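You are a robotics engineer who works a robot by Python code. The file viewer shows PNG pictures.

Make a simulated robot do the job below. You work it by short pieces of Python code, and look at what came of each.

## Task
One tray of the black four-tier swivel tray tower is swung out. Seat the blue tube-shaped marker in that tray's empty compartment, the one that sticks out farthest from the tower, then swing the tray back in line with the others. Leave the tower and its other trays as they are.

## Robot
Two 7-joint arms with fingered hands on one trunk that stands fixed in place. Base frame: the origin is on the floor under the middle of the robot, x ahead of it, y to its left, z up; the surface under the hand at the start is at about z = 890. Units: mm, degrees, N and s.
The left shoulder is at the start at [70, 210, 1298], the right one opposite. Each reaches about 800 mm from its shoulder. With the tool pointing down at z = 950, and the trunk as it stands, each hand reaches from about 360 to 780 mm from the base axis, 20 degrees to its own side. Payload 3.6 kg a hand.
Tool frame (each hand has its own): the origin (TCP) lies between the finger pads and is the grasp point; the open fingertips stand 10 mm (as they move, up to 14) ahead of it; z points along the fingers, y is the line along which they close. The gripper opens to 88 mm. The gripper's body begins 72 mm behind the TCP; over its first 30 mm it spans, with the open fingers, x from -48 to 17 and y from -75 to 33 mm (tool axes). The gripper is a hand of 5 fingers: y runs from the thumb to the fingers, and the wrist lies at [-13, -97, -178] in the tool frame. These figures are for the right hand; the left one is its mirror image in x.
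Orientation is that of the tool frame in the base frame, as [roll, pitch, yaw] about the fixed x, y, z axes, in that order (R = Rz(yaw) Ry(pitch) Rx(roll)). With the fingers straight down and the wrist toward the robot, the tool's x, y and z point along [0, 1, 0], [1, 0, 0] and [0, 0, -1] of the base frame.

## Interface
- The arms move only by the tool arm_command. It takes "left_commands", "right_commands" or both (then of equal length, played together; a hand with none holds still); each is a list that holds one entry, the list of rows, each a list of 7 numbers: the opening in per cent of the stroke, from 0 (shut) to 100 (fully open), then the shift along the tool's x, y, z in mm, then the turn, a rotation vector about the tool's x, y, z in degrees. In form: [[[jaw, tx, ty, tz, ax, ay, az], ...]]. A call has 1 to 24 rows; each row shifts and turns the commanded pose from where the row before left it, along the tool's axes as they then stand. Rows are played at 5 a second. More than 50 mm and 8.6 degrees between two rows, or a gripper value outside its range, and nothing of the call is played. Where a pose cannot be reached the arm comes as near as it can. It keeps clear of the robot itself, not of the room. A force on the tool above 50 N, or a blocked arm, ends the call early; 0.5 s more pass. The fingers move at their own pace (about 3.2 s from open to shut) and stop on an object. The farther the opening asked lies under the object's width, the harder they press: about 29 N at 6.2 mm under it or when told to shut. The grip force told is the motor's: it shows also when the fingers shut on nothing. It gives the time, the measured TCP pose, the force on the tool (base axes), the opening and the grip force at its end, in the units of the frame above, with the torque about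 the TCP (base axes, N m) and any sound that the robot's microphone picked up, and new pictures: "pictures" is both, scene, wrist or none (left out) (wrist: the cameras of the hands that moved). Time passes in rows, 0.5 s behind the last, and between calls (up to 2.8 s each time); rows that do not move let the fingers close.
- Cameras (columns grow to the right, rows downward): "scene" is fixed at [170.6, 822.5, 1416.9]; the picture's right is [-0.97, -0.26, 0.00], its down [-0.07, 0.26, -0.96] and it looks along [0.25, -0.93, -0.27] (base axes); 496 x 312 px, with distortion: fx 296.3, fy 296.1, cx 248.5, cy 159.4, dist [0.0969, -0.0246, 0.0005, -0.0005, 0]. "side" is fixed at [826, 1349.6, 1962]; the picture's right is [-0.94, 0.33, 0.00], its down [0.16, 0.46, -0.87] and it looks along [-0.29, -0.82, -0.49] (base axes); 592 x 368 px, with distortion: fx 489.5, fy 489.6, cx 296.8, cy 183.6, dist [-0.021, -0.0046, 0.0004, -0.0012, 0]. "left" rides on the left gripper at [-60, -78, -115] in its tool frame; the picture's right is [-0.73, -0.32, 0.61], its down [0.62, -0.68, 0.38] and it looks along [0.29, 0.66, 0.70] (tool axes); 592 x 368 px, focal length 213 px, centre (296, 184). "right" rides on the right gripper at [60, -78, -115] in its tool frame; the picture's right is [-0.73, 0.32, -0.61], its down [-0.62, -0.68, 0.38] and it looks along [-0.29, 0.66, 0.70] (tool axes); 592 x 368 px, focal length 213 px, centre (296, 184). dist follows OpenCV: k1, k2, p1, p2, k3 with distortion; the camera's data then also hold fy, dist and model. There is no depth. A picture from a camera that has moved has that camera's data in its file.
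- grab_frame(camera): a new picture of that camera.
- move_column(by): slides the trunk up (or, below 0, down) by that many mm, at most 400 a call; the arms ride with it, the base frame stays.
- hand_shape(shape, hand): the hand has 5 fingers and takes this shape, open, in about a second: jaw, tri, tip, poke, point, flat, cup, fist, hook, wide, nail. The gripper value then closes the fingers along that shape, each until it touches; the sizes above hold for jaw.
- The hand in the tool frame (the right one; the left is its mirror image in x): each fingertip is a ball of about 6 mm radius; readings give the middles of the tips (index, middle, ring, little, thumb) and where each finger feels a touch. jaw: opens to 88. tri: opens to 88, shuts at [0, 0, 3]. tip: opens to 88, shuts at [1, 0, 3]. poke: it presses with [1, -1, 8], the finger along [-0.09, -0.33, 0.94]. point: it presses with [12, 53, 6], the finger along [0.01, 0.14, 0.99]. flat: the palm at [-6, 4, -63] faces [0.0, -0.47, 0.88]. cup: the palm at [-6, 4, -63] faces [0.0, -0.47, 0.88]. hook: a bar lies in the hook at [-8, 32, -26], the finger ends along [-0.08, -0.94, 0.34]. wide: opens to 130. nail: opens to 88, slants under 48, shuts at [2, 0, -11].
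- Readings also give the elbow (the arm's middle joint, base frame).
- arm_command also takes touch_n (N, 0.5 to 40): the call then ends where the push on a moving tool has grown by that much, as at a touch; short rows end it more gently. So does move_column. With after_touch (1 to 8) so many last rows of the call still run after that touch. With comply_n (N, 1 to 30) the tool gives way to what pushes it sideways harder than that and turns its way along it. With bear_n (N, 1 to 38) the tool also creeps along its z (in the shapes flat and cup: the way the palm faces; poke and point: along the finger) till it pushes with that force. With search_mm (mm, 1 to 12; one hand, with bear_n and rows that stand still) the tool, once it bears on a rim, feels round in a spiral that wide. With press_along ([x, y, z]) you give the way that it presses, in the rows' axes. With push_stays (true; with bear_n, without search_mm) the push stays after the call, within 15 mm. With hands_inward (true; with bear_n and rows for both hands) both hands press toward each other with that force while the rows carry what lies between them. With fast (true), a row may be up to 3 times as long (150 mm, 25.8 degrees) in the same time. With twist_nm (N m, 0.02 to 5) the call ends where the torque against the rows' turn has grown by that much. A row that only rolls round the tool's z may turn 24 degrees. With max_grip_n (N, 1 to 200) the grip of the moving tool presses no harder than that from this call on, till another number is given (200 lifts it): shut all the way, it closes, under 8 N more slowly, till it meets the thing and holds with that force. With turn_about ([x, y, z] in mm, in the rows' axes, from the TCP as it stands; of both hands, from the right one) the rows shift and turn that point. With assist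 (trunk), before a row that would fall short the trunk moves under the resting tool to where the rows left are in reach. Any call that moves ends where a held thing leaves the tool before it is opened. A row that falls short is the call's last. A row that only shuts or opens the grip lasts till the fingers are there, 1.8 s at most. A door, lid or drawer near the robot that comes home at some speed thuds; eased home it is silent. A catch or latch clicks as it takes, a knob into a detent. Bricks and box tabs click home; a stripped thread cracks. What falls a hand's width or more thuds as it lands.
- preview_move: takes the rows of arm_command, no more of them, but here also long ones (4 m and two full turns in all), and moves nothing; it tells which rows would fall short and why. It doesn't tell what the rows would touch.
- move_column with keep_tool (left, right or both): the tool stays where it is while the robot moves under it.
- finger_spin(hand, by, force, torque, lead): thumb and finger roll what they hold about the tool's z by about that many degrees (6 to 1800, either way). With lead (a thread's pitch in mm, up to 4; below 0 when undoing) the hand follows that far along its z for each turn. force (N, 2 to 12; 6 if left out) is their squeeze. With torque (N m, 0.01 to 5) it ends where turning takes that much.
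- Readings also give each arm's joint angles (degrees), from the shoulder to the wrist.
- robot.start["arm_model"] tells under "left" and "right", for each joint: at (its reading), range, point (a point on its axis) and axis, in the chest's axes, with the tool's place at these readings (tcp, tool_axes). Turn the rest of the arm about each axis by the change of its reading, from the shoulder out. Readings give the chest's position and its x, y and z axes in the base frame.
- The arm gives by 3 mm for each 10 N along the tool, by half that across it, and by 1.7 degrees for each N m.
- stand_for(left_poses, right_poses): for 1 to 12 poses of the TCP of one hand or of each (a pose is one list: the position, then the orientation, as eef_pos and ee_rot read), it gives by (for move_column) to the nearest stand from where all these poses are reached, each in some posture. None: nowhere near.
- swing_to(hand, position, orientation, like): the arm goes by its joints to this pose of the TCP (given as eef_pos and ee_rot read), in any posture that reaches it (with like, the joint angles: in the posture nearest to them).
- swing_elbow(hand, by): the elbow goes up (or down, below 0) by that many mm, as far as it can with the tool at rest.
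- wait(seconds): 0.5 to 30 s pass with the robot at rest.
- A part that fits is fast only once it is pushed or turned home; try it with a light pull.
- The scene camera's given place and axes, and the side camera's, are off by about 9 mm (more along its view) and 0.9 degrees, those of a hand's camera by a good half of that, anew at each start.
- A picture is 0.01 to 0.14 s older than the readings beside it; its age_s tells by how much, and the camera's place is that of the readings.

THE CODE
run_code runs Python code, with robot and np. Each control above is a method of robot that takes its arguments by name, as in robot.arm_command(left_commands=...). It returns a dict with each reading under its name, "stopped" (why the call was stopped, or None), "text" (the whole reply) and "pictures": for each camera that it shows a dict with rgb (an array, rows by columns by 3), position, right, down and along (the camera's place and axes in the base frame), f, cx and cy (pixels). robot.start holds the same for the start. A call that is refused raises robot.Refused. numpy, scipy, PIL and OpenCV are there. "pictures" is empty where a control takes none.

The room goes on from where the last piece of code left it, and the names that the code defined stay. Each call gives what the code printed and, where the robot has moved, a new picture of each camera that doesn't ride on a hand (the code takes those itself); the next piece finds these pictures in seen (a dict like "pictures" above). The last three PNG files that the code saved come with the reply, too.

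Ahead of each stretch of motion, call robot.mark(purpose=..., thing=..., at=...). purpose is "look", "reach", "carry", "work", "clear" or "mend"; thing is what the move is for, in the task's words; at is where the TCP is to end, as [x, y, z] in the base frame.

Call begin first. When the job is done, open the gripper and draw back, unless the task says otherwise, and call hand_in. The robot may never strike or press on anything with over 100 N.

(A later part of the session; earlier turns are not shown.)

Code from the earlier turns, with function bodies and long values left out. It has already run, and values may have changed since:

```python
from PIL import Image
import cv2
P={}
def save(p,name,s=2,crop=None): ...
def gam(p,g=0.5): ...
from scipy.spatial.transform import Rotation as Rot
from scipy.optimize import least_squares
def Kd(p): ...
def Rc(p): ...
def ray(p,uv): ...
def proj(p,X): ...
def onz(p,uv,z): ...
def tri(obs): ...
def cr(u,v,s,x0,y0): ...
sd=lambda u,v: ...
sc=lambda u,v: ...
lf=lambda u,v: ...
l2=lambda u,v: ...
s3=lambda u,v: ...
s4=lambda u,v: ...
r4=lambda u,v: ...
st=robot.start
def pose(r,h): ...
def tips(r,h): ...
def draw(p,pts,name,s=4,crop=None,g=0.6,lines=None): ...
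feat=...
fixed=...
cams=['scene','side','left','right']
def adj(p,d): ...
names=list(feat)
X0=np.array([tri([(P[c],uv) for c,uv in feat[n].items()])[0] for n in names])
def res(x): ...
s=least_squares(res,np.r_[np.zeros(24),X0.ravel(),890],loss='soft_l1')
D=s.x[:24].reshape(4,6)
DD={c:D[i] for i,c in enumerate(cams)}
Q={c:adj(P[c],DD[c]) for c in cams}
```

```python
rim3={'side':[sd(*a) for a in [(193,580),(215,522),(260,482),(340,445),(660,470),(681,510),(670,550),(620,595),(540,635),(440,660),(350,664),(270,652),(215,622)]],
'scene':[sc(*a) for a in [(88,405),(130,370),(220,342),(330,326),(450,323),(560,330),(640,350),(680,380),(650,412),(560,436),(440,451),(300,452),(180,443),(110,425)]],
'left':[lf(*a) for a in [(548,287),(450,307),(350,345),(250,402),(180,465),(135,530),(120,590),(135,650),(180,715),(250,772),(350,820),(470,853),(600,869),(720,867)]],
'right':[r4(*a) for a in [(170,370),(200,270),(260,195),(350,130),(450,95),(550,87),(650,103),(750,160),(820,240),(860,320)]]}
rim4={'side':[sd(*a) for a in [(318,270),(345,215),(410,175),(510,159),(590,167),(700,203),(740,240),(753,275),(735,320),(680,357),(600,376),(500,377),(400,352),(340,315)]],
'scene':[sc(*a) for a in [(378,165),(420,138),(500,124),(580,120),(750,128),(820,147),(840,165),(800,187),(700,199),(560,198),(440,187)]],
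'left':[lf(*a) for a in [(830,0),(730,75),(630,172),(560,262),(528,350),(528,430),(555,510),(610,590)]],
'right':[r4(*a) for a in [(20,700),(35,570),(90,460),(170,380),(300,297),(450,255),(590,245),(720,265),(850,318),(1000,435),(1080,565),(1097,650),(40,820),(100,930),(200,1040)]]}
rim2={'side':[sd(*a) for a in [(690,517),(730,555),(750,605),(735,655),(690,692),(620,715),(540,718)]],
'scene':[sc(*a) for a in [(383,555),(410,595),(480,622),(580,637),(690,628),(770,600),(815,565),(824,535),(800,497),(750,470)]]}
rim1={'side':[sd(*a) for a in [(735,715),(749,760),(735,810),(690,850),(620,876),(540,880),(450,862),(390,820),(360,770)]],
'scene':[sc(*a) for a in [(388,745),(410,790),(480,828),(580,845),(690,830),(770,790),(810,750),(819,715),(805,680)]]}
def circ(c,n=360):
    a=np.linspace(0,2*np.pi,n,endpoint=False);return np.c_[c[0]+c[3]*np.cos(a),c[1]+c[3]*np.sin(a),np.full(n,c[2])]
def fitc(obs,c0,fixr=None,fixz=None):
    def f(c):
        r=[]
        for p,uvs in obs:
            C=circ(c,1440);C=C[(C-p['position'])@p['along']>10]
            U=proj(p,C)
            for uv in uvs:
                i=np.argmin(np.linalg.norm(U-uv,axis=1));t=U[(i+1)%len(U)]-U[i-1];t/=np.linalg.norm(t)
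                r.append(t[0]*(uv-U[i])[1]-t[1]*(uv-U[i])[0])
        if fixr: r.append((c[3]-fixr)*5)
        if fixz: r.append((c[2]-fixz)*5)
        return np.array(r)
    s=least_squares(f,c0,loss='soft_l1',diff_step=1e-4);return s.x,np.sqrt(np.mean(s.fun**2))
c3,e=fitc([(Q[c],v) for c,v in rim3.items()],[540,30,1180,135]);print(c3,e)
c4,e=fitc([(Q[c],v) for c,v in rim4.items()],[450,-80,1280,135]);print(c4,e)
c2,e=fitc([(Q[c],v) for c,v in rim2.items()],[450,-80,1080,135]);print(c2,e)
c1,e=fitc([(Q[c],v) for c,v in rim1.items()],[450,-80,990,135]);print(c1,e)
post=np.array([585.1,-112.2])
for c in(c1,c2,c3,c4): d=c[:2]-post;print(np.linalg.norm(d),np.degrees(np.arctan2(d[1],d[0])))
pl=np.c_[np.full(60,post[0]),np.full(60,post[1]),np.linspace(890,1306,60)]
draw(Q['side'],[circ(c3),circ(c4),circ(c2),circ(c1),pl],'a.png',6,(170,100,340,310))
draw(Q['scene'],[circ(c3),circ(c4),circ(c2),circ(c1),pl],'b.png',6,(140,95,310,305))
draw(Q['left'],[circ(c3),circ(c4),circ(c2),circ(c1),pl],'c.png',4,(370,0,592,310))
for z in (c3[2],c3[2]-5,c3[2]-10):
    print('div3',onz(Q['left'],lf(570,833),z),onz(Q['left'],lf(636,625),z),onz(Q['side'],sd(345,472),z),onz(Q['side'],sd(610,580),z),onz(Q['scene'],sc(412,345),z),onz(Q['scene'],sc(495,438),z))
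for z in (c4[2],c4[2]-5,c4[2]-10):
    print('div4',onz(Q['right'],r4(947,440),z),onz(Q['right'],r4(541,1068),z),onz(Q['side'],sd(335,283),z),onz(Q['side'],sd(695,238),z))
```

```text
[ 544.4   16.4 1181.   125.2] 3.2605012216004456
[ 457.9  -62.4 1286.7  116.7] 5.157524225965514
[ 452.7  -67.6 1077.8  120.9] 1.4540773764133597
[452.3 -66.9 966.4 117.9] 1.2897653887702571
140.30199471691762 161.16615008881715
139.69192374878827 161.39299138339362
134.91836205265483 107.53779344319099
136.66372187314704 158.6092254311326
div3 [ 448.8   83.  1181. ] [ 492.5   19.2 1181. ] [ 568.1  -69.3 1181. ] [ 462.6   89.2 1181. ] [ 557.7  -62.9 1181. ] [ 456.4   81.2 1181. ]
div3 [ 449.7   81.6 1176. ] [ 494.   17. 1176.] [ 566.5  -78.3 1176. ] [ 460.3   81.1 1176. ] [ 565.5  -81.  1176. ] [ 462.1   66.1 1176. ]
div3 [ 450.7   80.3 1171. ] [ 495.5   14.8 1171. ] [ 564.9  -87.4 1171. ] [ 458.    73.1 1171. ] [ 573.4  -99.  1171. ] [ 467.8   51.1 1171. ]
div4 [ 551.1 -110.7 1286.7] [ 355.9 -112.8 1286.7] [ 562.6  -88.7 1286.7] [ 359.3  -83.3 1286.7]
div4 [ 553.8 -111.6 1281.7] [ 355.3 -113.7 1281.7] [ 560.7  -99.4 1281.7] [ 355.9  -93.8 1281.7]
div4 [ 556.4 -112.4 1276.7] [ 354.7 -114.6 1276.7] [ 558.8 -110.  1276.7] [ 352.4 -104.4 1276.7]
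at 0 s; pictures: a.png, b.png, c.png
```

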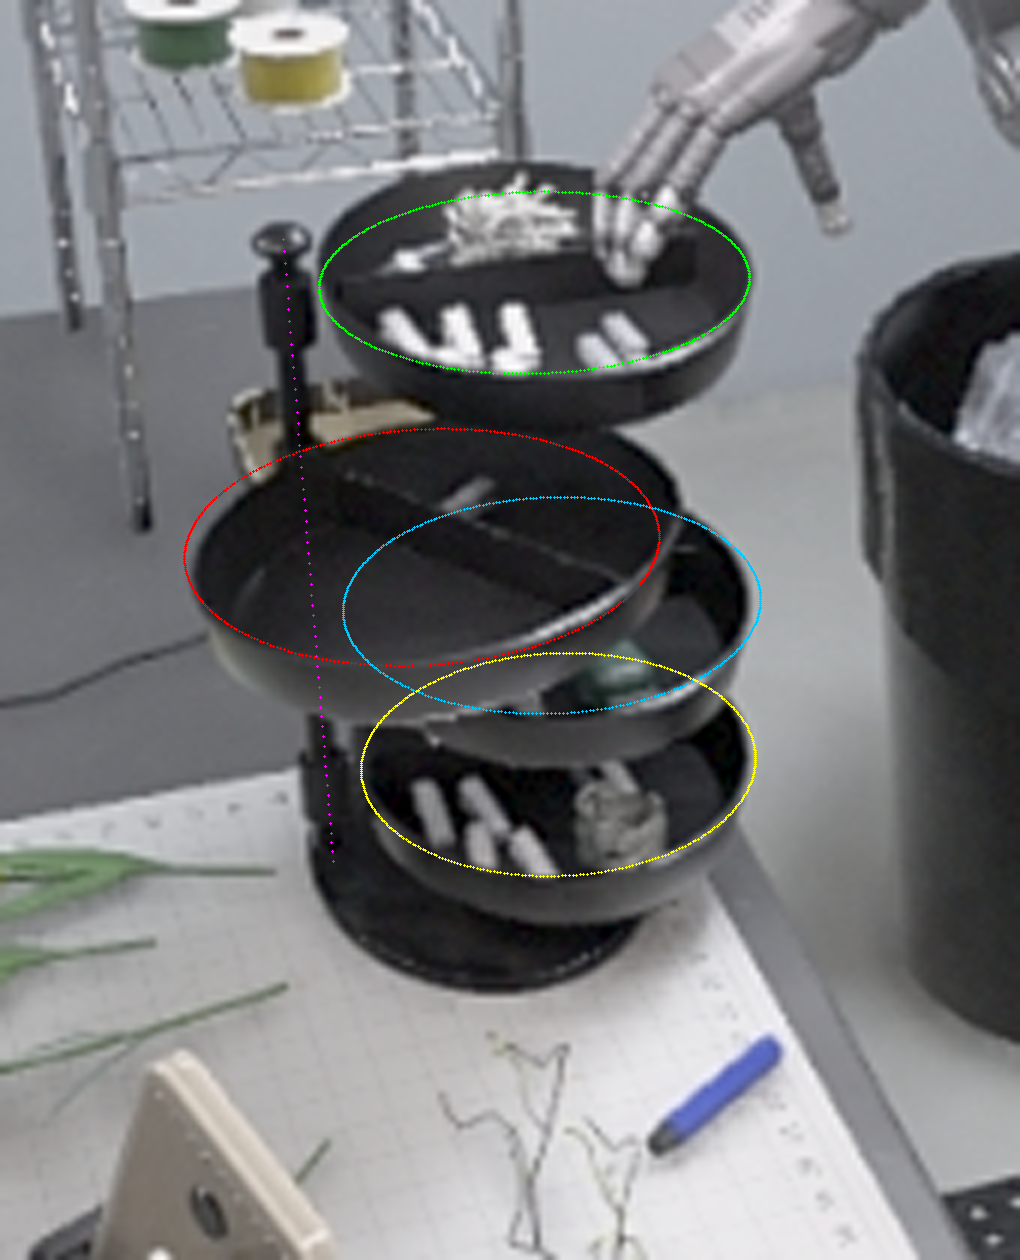

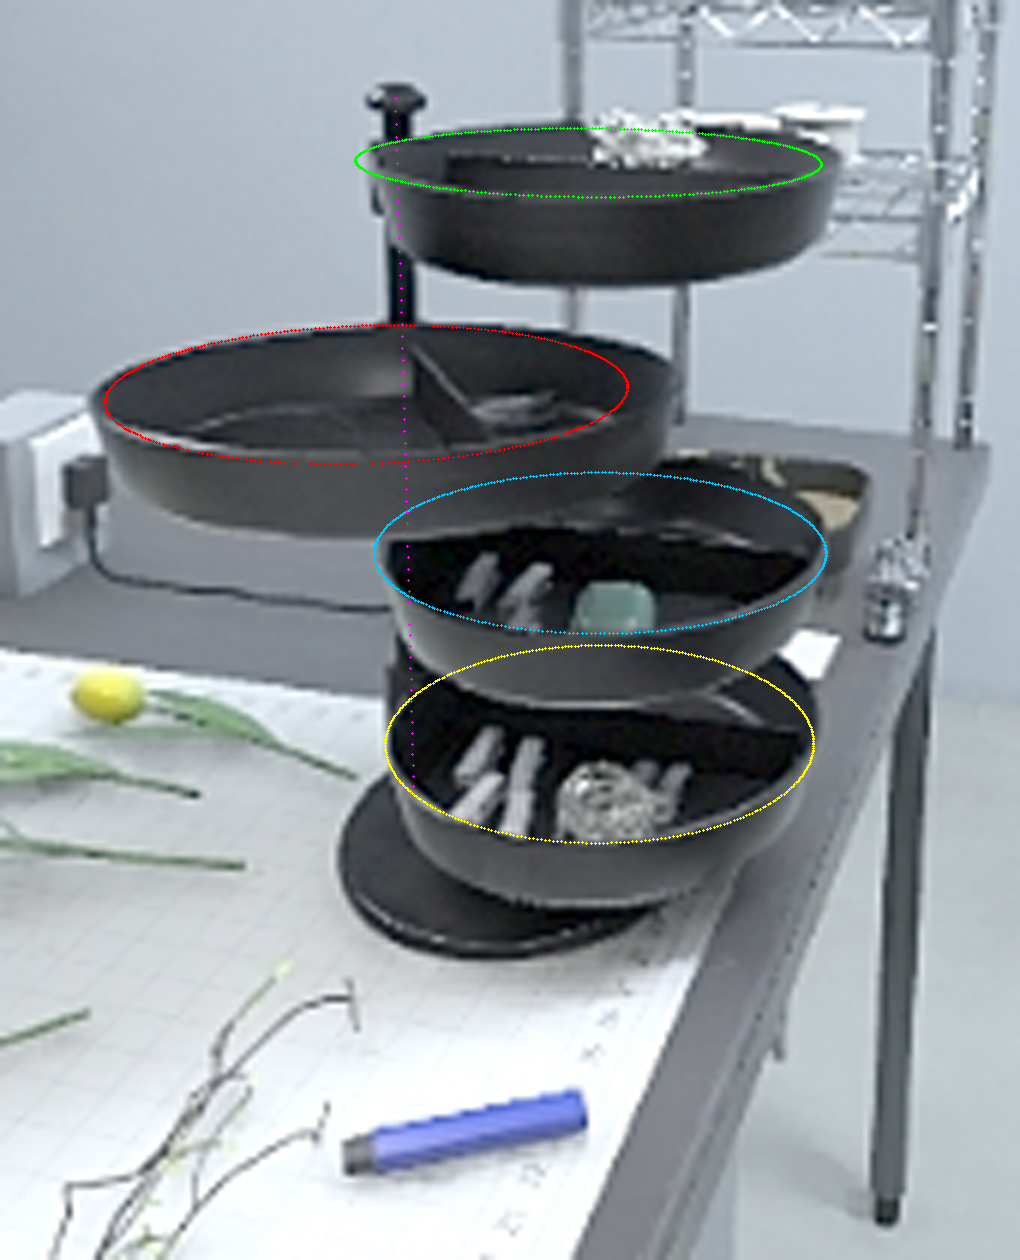

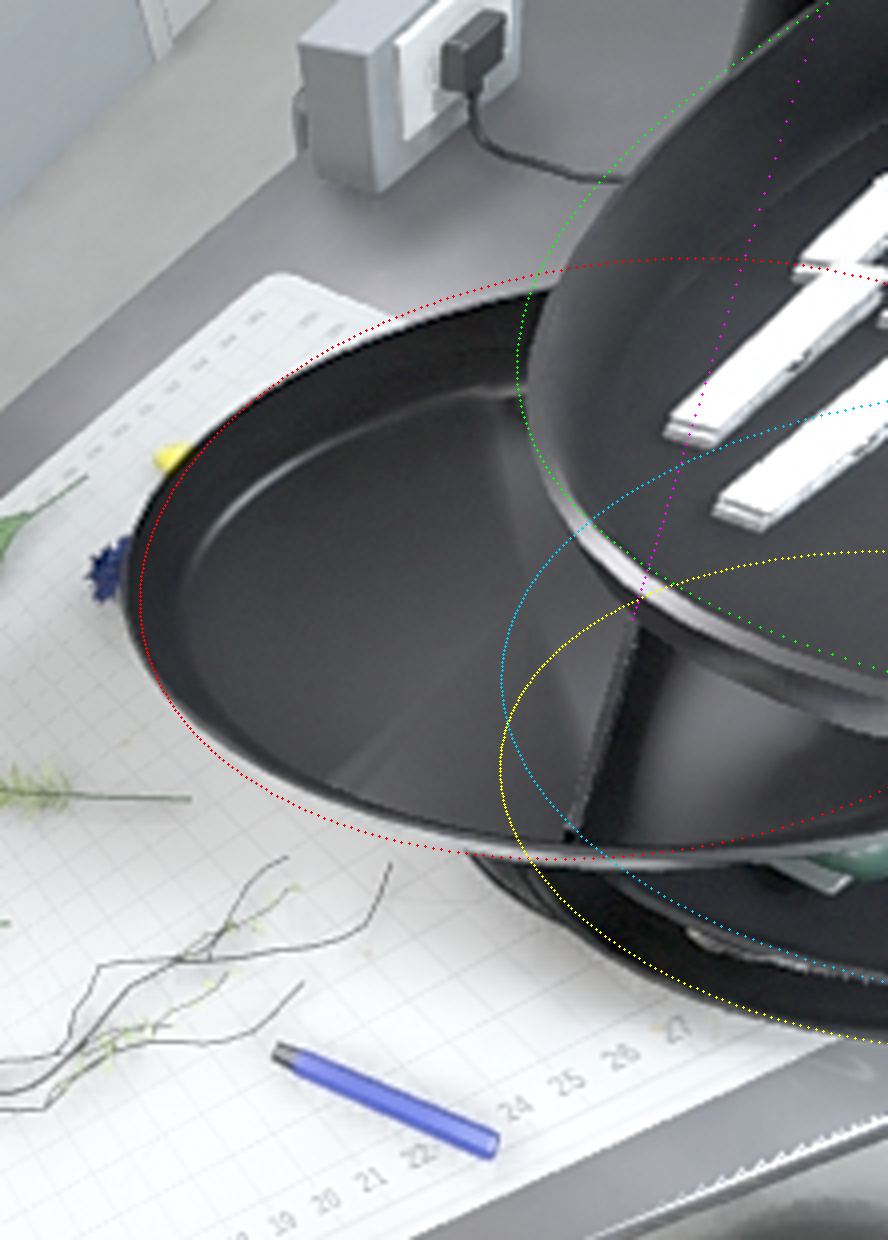

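```python
def ell(c,n=360):
    t=np.linspace(0,2*np.pi,n,endpoint=False);a=np.radians(c[5])
    u=np.array([np.cos(a),np.sin(a)]);v=np.array([-u[1],u[0]])
    return np.c_[c[:2]+np.outer(c[3]*np.cos(t),u)+np.outer(c[4]*np.sin(t),v),np.full(n,c[2])]
def eres(obs,c):
    r=[]
    for p,uvs in obs:
        C=ell(np.array(c),1440);C=C[(C-p['position'])@p['along']>10];U=proj(p,C)
        for uv in uvs:
            i=np.argmin(np.linalg.norm(U-uv,axis=1));t=U[(i+1)%len(U)]-U[i-1];t/=np.linalg.norm(t)
            r.append(t[0]*(uv-U[i])[1]-t[1]*(uv-U[i])[0])
    return np.array(r)
ob=lambda rim:[(Q[c],v) for c,v in rim.items()]
for rim,c0 in((rim3,[544,16,1181,110,135,120]),(rim4,[457,-80,1286,110,135,175])):
    s=least_squares(lambda c:eres(ob(rim),c),c0,loss='soft_l1',diff_step=1e-4);print(s.x,np.sqrt(np.mean(s.fun**2)))
def tray(g,ang,z):
    a=np.radians(ang);u=np.array([np.cos(a),np.sin(a)]);v=np.array([-u[1],u[0]])
    return np.r_[g[:2]+g[2]*u+g[3]*v,z,g[4],g[5],ang]
def f(x):
    g=x[:6];r=[eres(ob(rim),tray(g,x[6+i],x[10+i])) for i,rim in enumerate((rim1,rim2,rim3,rim4))]
    return np.r_[np.concatenate(r),(g[:2]-post)/1.]
s=least_squares(f,[585,-112,135,1,110,135,175,175,120,175,966,1077,1181,1286],loss='soft_l1',diff_step=1e-4);print(s.x,np.sqrt(np.mean(s.fun**2)))
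G=s.x[:6];ANG=s.x[6:10];ZZ=s.x[10:14]
E=[tray(G,ANG[i],ZZ[i]) for i in range(4)];print(np.array(E))
L=[ell(e) for e in E]+[pl]
draw(Q['side'],L,'a.png',6,(170,100,340,310))
draw(Q['scene'],L,'b.png',6,(140,95,310,305))
draw(Q['right'],L,'c.png',4,(0,100,300,368))
```

```text
[ 534.2   12.4 1181.6  118.6  143.5  123.7] 1.1091043937036305
[ 455.4  -85.3 1284.9  117.4  145.1  178.5] 0.8490495111704897
[ 586.8 -111.   131.8  -23.1  117.6  144.7  180.4  180.5  123.3  178.7
  966.5 1075.1 1181.7 1284.7] 0.9127790667190789
[[ 454.8  -88.8  966.5  117.6  144.7  180.4]
 [ 454.7  -89.  1075.1  117.6  144.7  180.5]
 [ 533.7   11.9 1181.7  117.6  144.7  123.3]
 [ 455.5  -85.  1284.7  117.6  144.7  178.7]]
at 0 s; pictures: a.png, b.png, c.png
```

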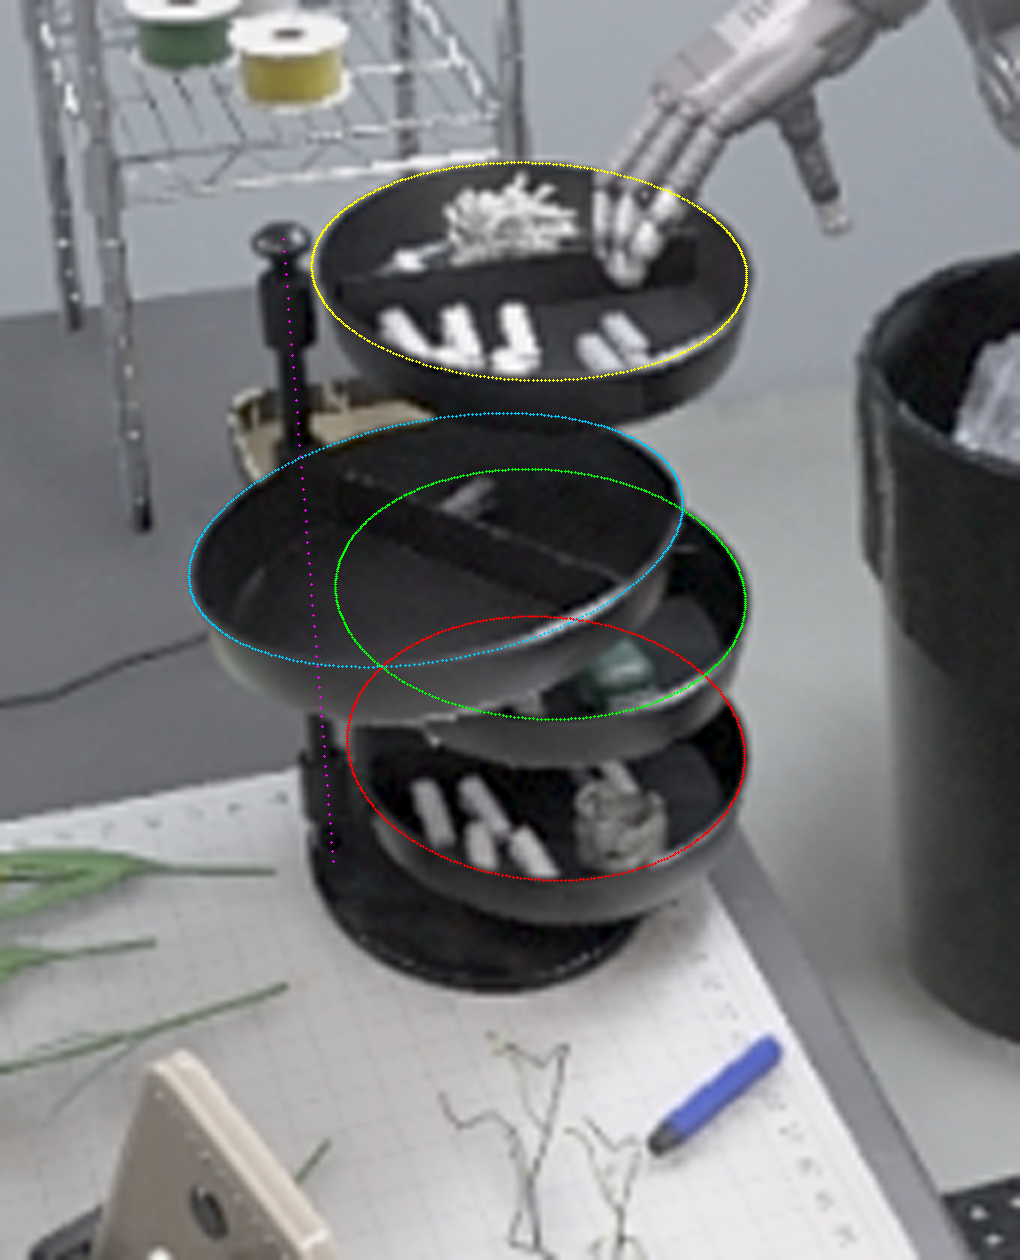

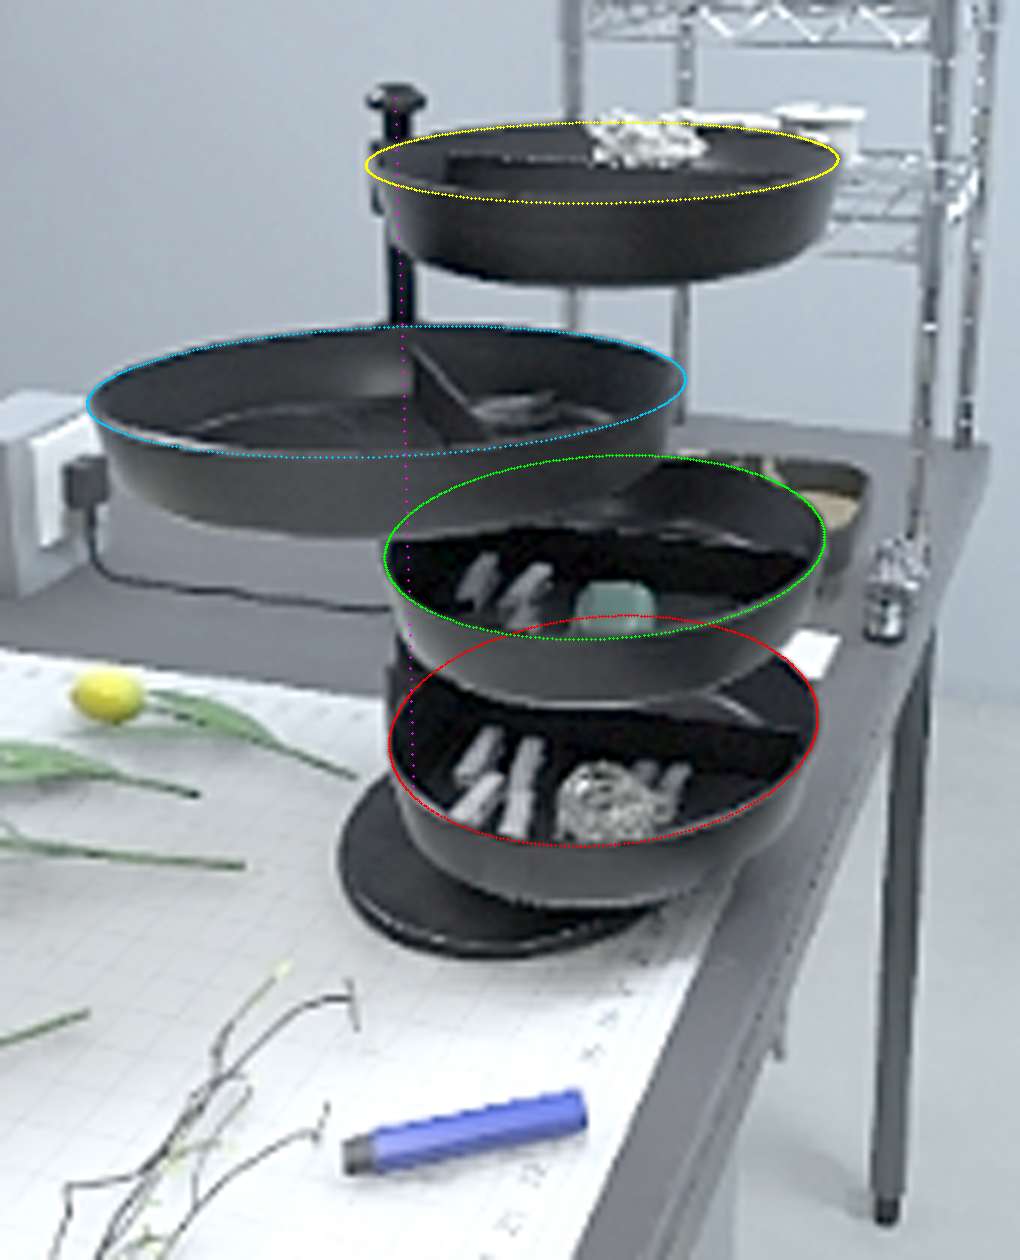

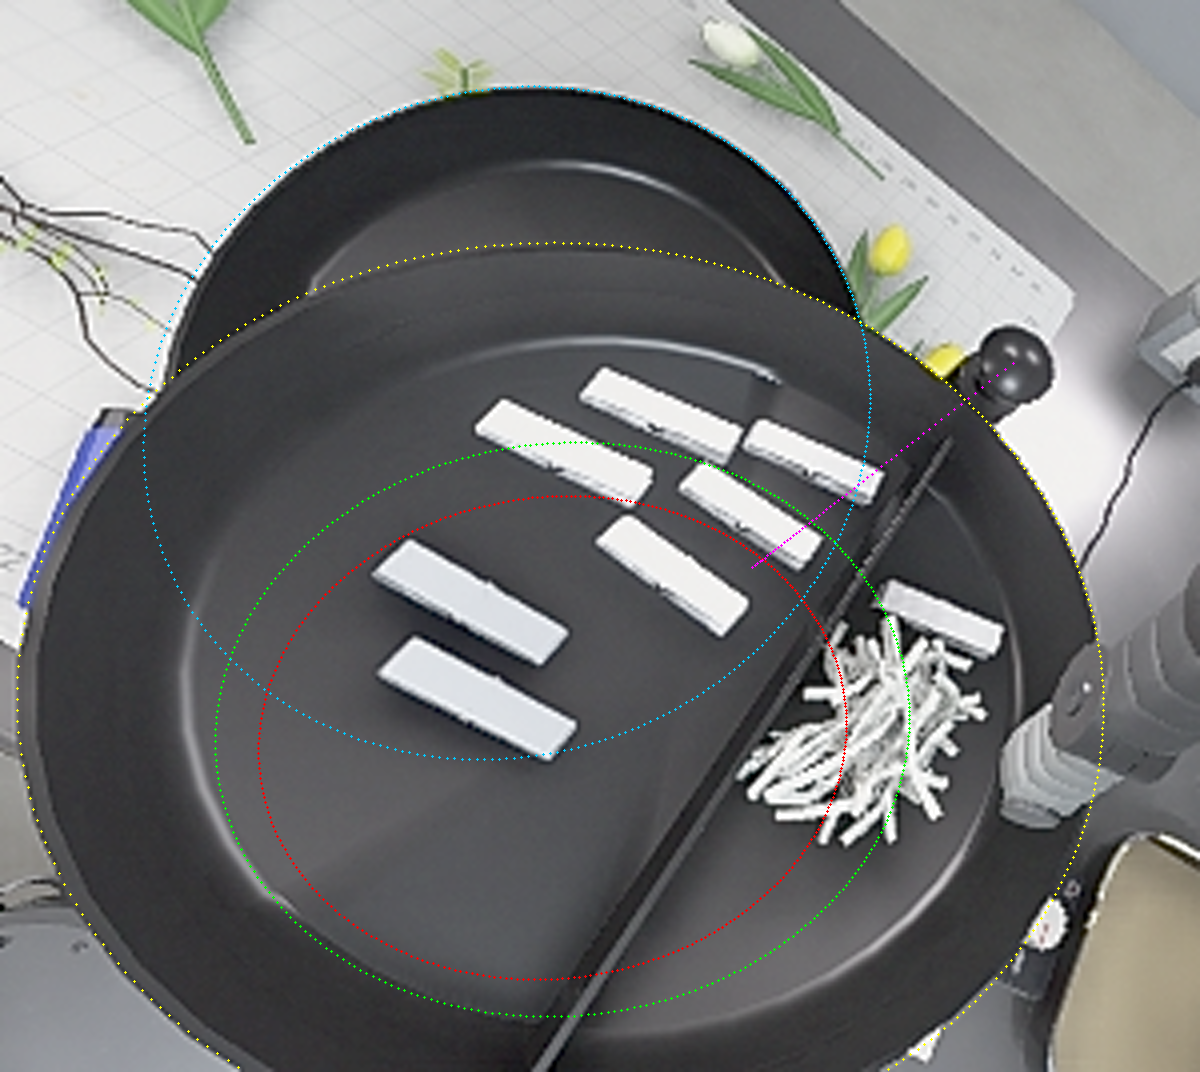

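```python
def egg(g,ang,z,n=360,shr=0):
    t=np.linspace(0,2*np.pi,n,endpoint=False);a=np.radians(ang)
    u=np.array([np.cos(a),np.sin(a)]);v=np.array([u[1],-u[0]])  # v: toward the big (outer) half
    b=np.where(np.sin(t)>0,g[4],g[5])-shr
    return np.c_[g[:2]+np.outer(g[2]+(g[3]-shr)*np.cos(t),u)+np.outer(b*np.sin(t),v),np.full(n,z)]
def cres(obs,C):
    r=[]
    for p,uvs in obs:
        U=proj(p,C[(C-p['position'])@p['along']>10])
        for uv in uvs:
            i=np.argmin(np.linalg.norm(U-uv,axis=1));t=U[(i+1)%len(U)]-U[i-1];t/=np.linalg.norm(t)
            r.append(t[0]*(uv-U[i])[1]-t[1]*(uv-U[i])[0])
    return np.array(r)
def f(x):
    g=x[:6];r=[cres(ob(rim),egg(g,x[6+i],x[10+i],1440)) for i,rim in enumerate((rim1,rim2,rim3,rim4))]
    return np.r_[np.concatenate(r),(g[:2]-post)/1.]
s=least_squares(f,[585,-112,132,117,165,120,180,180,124,180,966,1077,1181,1286],loss='soft_l1',diff_step=1e-4);print(s.x,np.sqrt(np.mean(s.fun**2)))
G=s.x[:6];ANG=s.x[6:10];ZZ=s.x[10:14]
# floor edge (highlight line)
fl3=[(Q['left'],[lf(*a) for a in [(190,580),(215,528),(260,480),(330,437),(400,410),(470,392)]]),(Q['right'],[r4(*a) for a in [(312,285),(400,203),(480,172),(560,163),(640,178),(710,213),(775,278)]]),(Q['scene'],[sc(*a) for a in [(200,432),(250,412),(320,402),(390,398)]])]
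fl4=[(Q['right'],[r4(*a) for a in [(185,680),(205,800),(265,890),(500,350),(600,341),(700,353),(1015,650),(950,915)]])]
s=least_squares(lambda x:np.r_[cres(fl3,egg(G,ANG[2],ZZ[2]-x[0],1440,x[1])),cres(fl4,egg(G,ANG[3],ZZ[3]-x[0],1440,x[1]))],[35,12],diff_step=1e-3);print('floor',s.x,s.fun)
bt=[(Q['scene'],[sc(*a) for a in [(200,524),(320,538),(440,534),(560,516)]]),(Q['side'],[sd(*a) for a in [(280,708),(360,720),(440,716)]])]
L=[egg(G,ANG[i],ZZ[i]) for i in range(4)]+[pl,egg(G,ANG[2],ZZ[2]-s.x[0],360,s.x[1])]
draw(Q['left'],L,'a.png',4,(370,0,592,310))
draw(Q['scene'],L,'b.png',6,(140,95,310,305))
draw(Q['right'],L,'c.png',4,(0,100,300,368))
```

```text
[ 585.4 -110.3  132.5  119.9  163.5  119.8  177.4  177.8  120.6  176.6
  967.3 1075.5 1182.8 1285.6] 1.3563618296927886
floor [36.7 16.7] [ 1.8  1.2 -0.3 -1.3 -1.6 -1.6  1.7 -0.4  0.4  1.   1.7  1.2 -0.3  0.9
 -0.4 -0.2  0.3  0.9 -1.4  0.1  3.1  1.7  0.7 -1.  -6.9]
at 0 s; pictures: a.png, b.png, c.png
```

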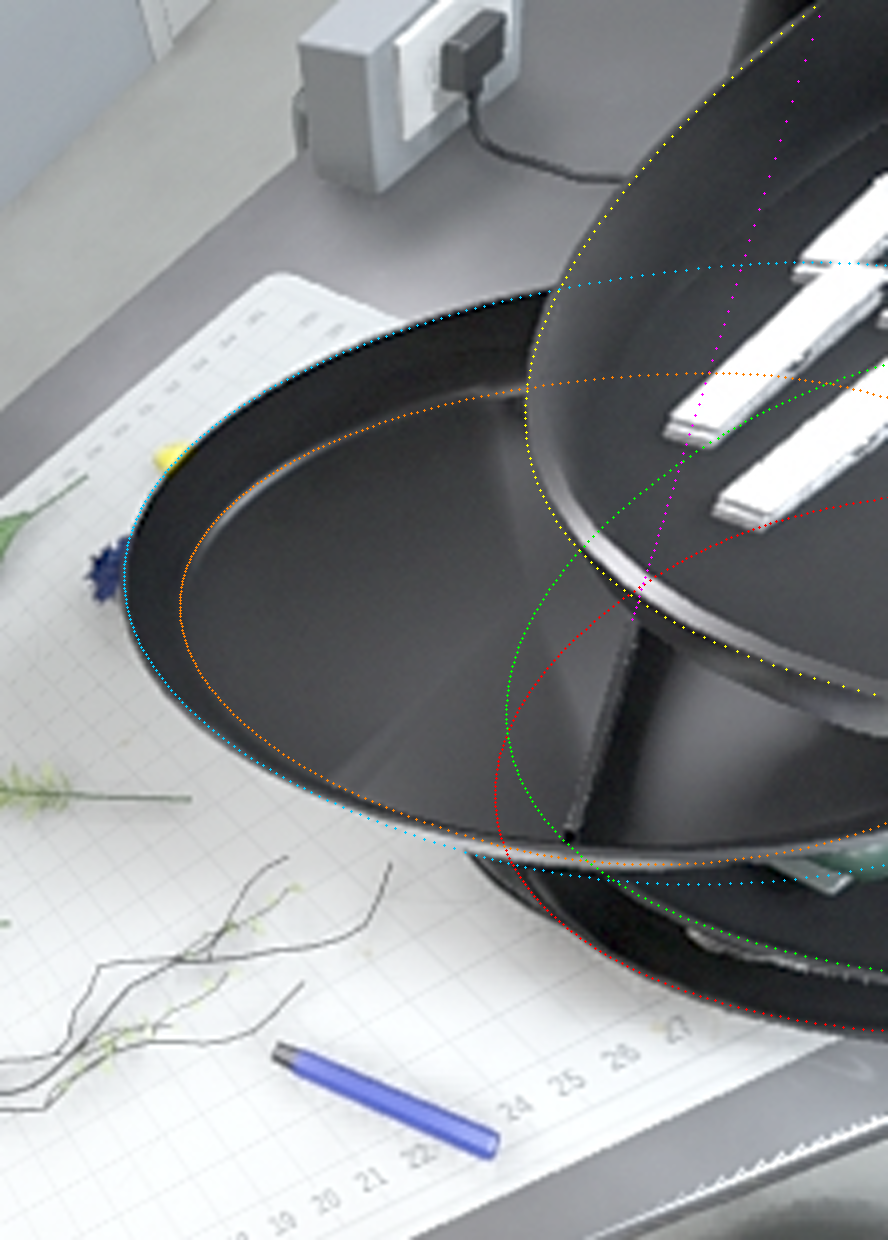

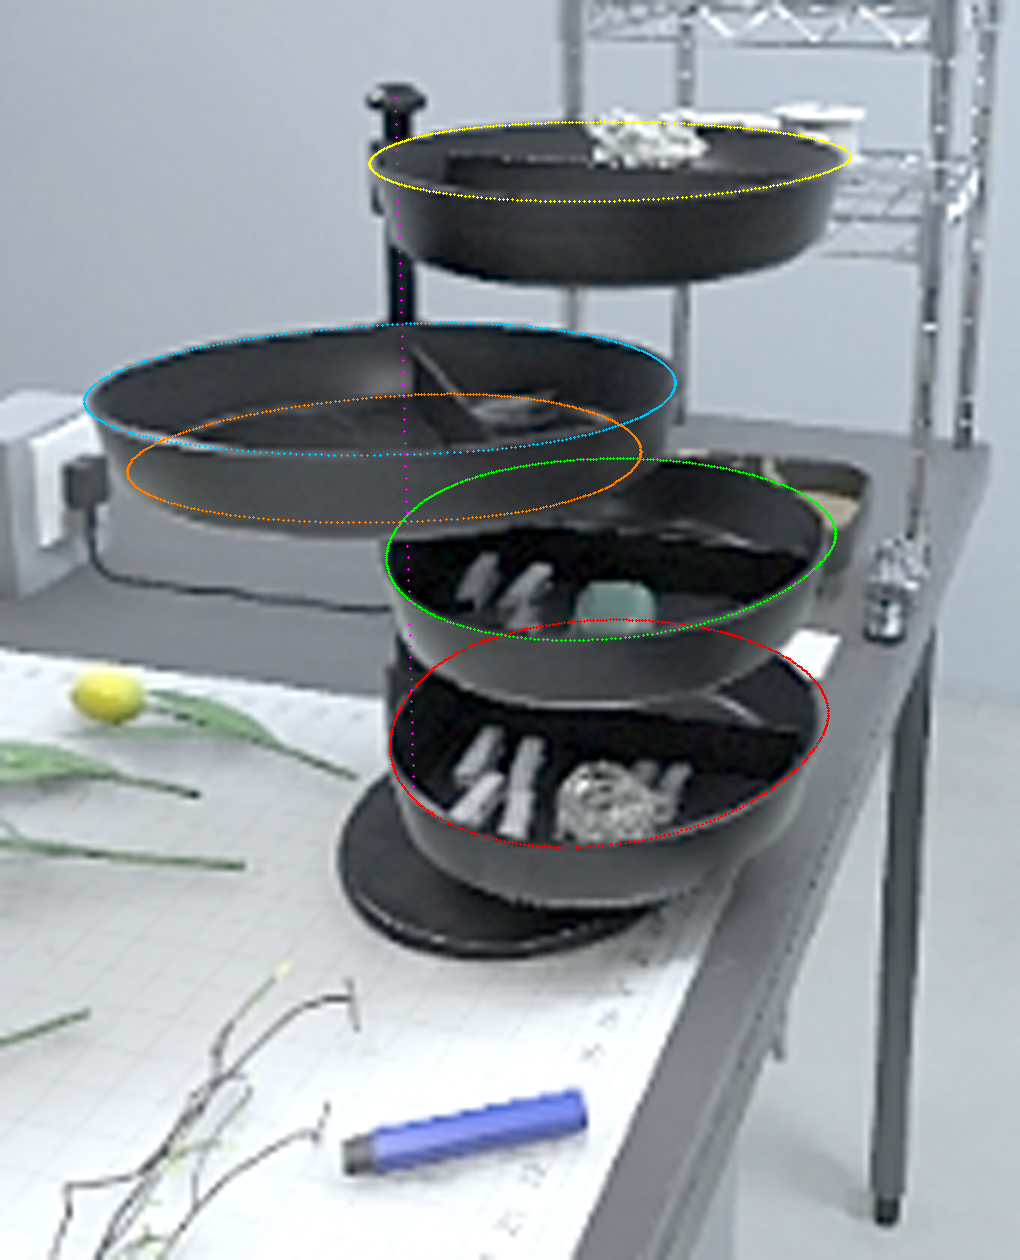

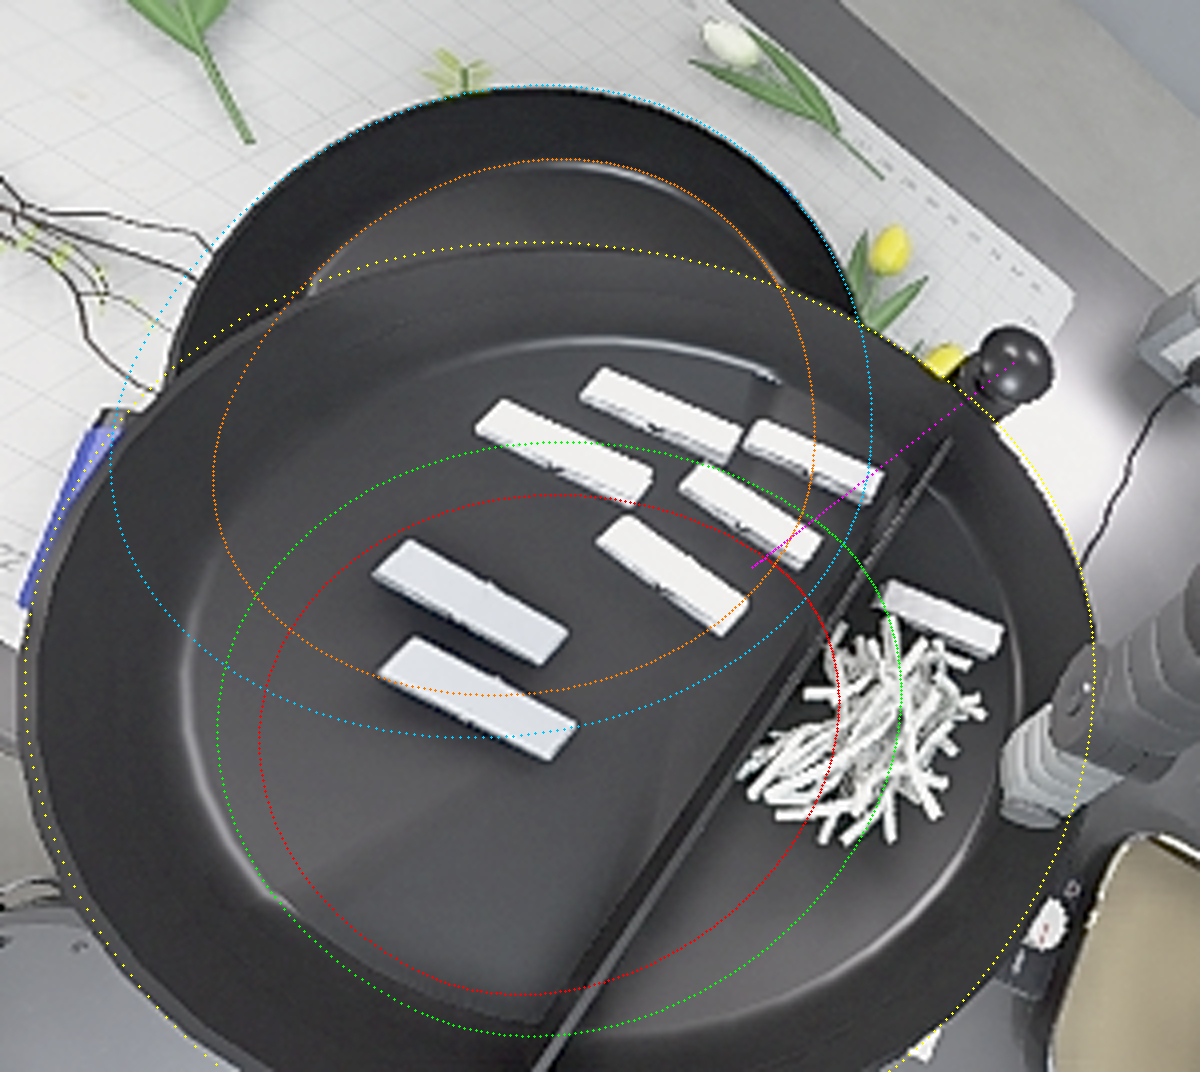

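```python
def shp(g,ang,z,n=360,shr=0,t=None):
    if t is None: t=np.linspace(0,2*np.pi,n,endpoint=False)
    a=np.radians(ang);u=np.array([np.cos(a),np.sin(a)]);v=np.array([u[1],-u[0]])
    k=1+(g[6]*np.sin(2*t)+g[7]*np.cos(3*t)+g[8]*np.sin(3*t)+g[9]*np.cos(4*t)+g[10]*np.sin(4*t))/100
    return np.c_[g[:2]+np.outer(g[2]+(g[4]-shr)*k*np.cos(t),u)+np.outer(g[3]+(g[5]-shr)*k*np.sin(t),v),np.full(len(t),z)]
def f(x):
    g=x[:11];A=[x[11],x[12],x[13],180.5];r=[cres(ob(rim),shp(g,A[i],x[14+i],1440)) for i,rim in enumerate((rim1,rim2,rim3,rim4))]
    return np.r_[np.concatenate(r),(g[:2]-post)/.7]
x0=np.array([585,-112,132,23,117,145,0,0,0,0,0,180,180,124,966,1077,1181,1286.])
s=least_squares(lambda d:f(x0+d-100),np.full(18,100.),loss='soft_l1',diff_step=1e-3);x=x0+s.x-100;print(x,np.sqrt(np.mean(s.fun**2)))
G=x[:11];ANG=np.r_[x[11:14],180.5];ZZ=x[14:]
L=[shp(G,ANG[i],ZZ[i]) for i in range(4)]+[pl]
draw(Q['left'],L,'a.png',4,(370,0,592,310))
print('twig',tri([(Q['left'],lf(303,983)),(Q['scene'],sc(327,1105)),(Q['side'],sd(640,1135))]))
print('twig2',tri([(Q['left'],lf(390,863)),(Q['scene'],sc(351,982)),(Q['side'],sd(567,1044))]))
print('stand base',onz(Q['right'],l2(50,24),895),onz(Q['right'],l2(100,5),895),onz(Q['right'],l2(0,15),895))
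for z in(1050,1100,1150,1200,1250): print('phone',onz(Q['side'],s4(558,503),z),onz(Q['side'],s4(662,635),z),onz(Q['side'],s4(450,770),z))
def Rt(yaw,tilt=0): return (Rot.from_euler('xyz',[180,0,yaw],degrees=True)*Rot.from_euler('x',-tilt,degrees=True)).as_matrix()
def rows_from(p,R,seq):
    rows=[]
    for j,q,S in seq:
        rows.append([float(j)]+list(map(float,R.T@(q-p)))+list(map(float,Rot.from_matrix(R.T@S).as_rotvec(degrees=True))));p,R=q,S
    return rows
from scipy.spatial.transform import Slerp
def ease(n):
    t=np.arange(1,n+1)/n; return 0.5*(t+(3*t*t-2*t**3))
def bez(pts,t):
    pts=[np.array(a,float) for a in pts]
    while len(pts)>1: pts=[a*(1-t)+b*t for a,b in zip(pts,pts[1:])]
    return pts[0]
def seg(pts,R0,R1,j0,j1,n,ts=None):
    S=Slerp([0,1],Rot.from_matrix([R0,R1]));ts=ease(n) if ts is None else ts
    return [(j0+(j1-j0)*t,bez(pts,t),S(min(t,1)).as_matrix()) for t in ts]
p0,R0=pose(st,'left')
seq=seg([p0,[425,245,1150],[428,186,965]],R0,Rt(33),100,48,16)
rows=rows_from(p0,R0,seq);print(np.array(rows))
print(robot.preview_move(left_commands=[rows])['text'])
eul=lambda R:list(Rot.from_matrix(R).as_euler('xyz',degrees=True))
print(Rt(0,55))
print(robot.stand_for(left_poses=[[433,178,902]+eul(Rt(33)),[590,55,1150]+eul(Rt(10)),[640,112,1165]+eul(Rt(5,50)),[433,62,1165]+eul(Rt(25,55))])['text'])
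```

```text
[ 586.6 -111.4  130.9   28.2  118.2  143.8   -0.5    0.2   -0.4   -0.
   -0.6  182.2  182.3  125.3  966.6 1075.1 1181.8 1284.2] 0.90405630149905
twig (array([495.1, 176.9, 895.6]), [array([-0.8,  5.1]), array([2.3, 1.4]), array([-5.2, -2. ])])
twig2 (array([519.8,  96.8, 903.2]), [array([-0.3,  8.4]), array([2.5, 0.1]), array([-7. , -2.2])])
stand base [869.9 626.7 895. ] [953.8 645.7 895. ] [831.9 647.4 895. ]
phone [ 723.1  234.1 1050. ] [ 680.7  388.3 1050. ] [ 826.   460.2 1050. ]
phone [ 728.7  295.2 1100. ] [ 688.6  440.9 1100. ] [ 825.9  508.8 1100. ]
phone [ 734.2  356.2 1150. ] [ 696.4  493.5 1150. ] [ 825.8  557.5 1150. ]
phone [ 739.7  417.2 1200. ] [ 704.2  546.1 1200. ] [ 825.7  606.2 1200. ]
phone [ 745.2  478.2 1250. ] [ 712.1  598.7 1250. ] [ 825.6  654.8 1250. ]
[[98.1 -0.1 -1.9 21.5 -0.  -0.   2.1]
 [95.6 -0.4 -2.3 27.  -0.   0.   2.7]
 [92.7 -1.  -2.5 31.4 -0.  -0.   3.2]
 [89.4 -1.7 -2.5 34.7 -0.   0.   3.6]
 [85.8 -2.5 -2.3 37.  -0.  -0.   3.9]
 [82.  -3.3 -1.8 38.2 -0.   0.   4.2]
 [78.  -4.1 -1.  38.5 -0.   0.   4.3]
 [74.  -4.7 -0.1 37.9 -0.   0.   4.4]
 [70.  -5.2  0.9 36.6 -0.  -0.   4.4]
 [66.  -5.4  2.  34.6 -0.  -0.   4.3]
 [62.2 -5.3  2.9 32.1 -0.  -0.   4.2]
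 [58.6 -5.   3.7 29.1 -0.   0.   3.9]
 [55.3 -4.5  4.2 25.7 -0.   0.   3.6]
 [52.4 -3.9  4.4 22.  -0.   0.   3.2]
 [49.9 -3.1  4.2 18.1 -0.  -0.   2.7]
 [48.  -2.3  3.6 13.8 -0.  -0.   2.1]]
every row is in reach
left fingertips at the last pose, as now bent (base frame): [[450.0, 142.0, 962.0], [462.0, 149.0, 961.0], [474.0, 156.0, 964.0], [484.0, 165.0, 980.0], [400.0, 228.0, 963.0]]
[[ 1.   0.   0. ]
 [ 0.  -0.6 -0.8]
 [ 0.   0.8 -0.6]]
by: None
at 0 s; pictures: scene, side, a.png
```

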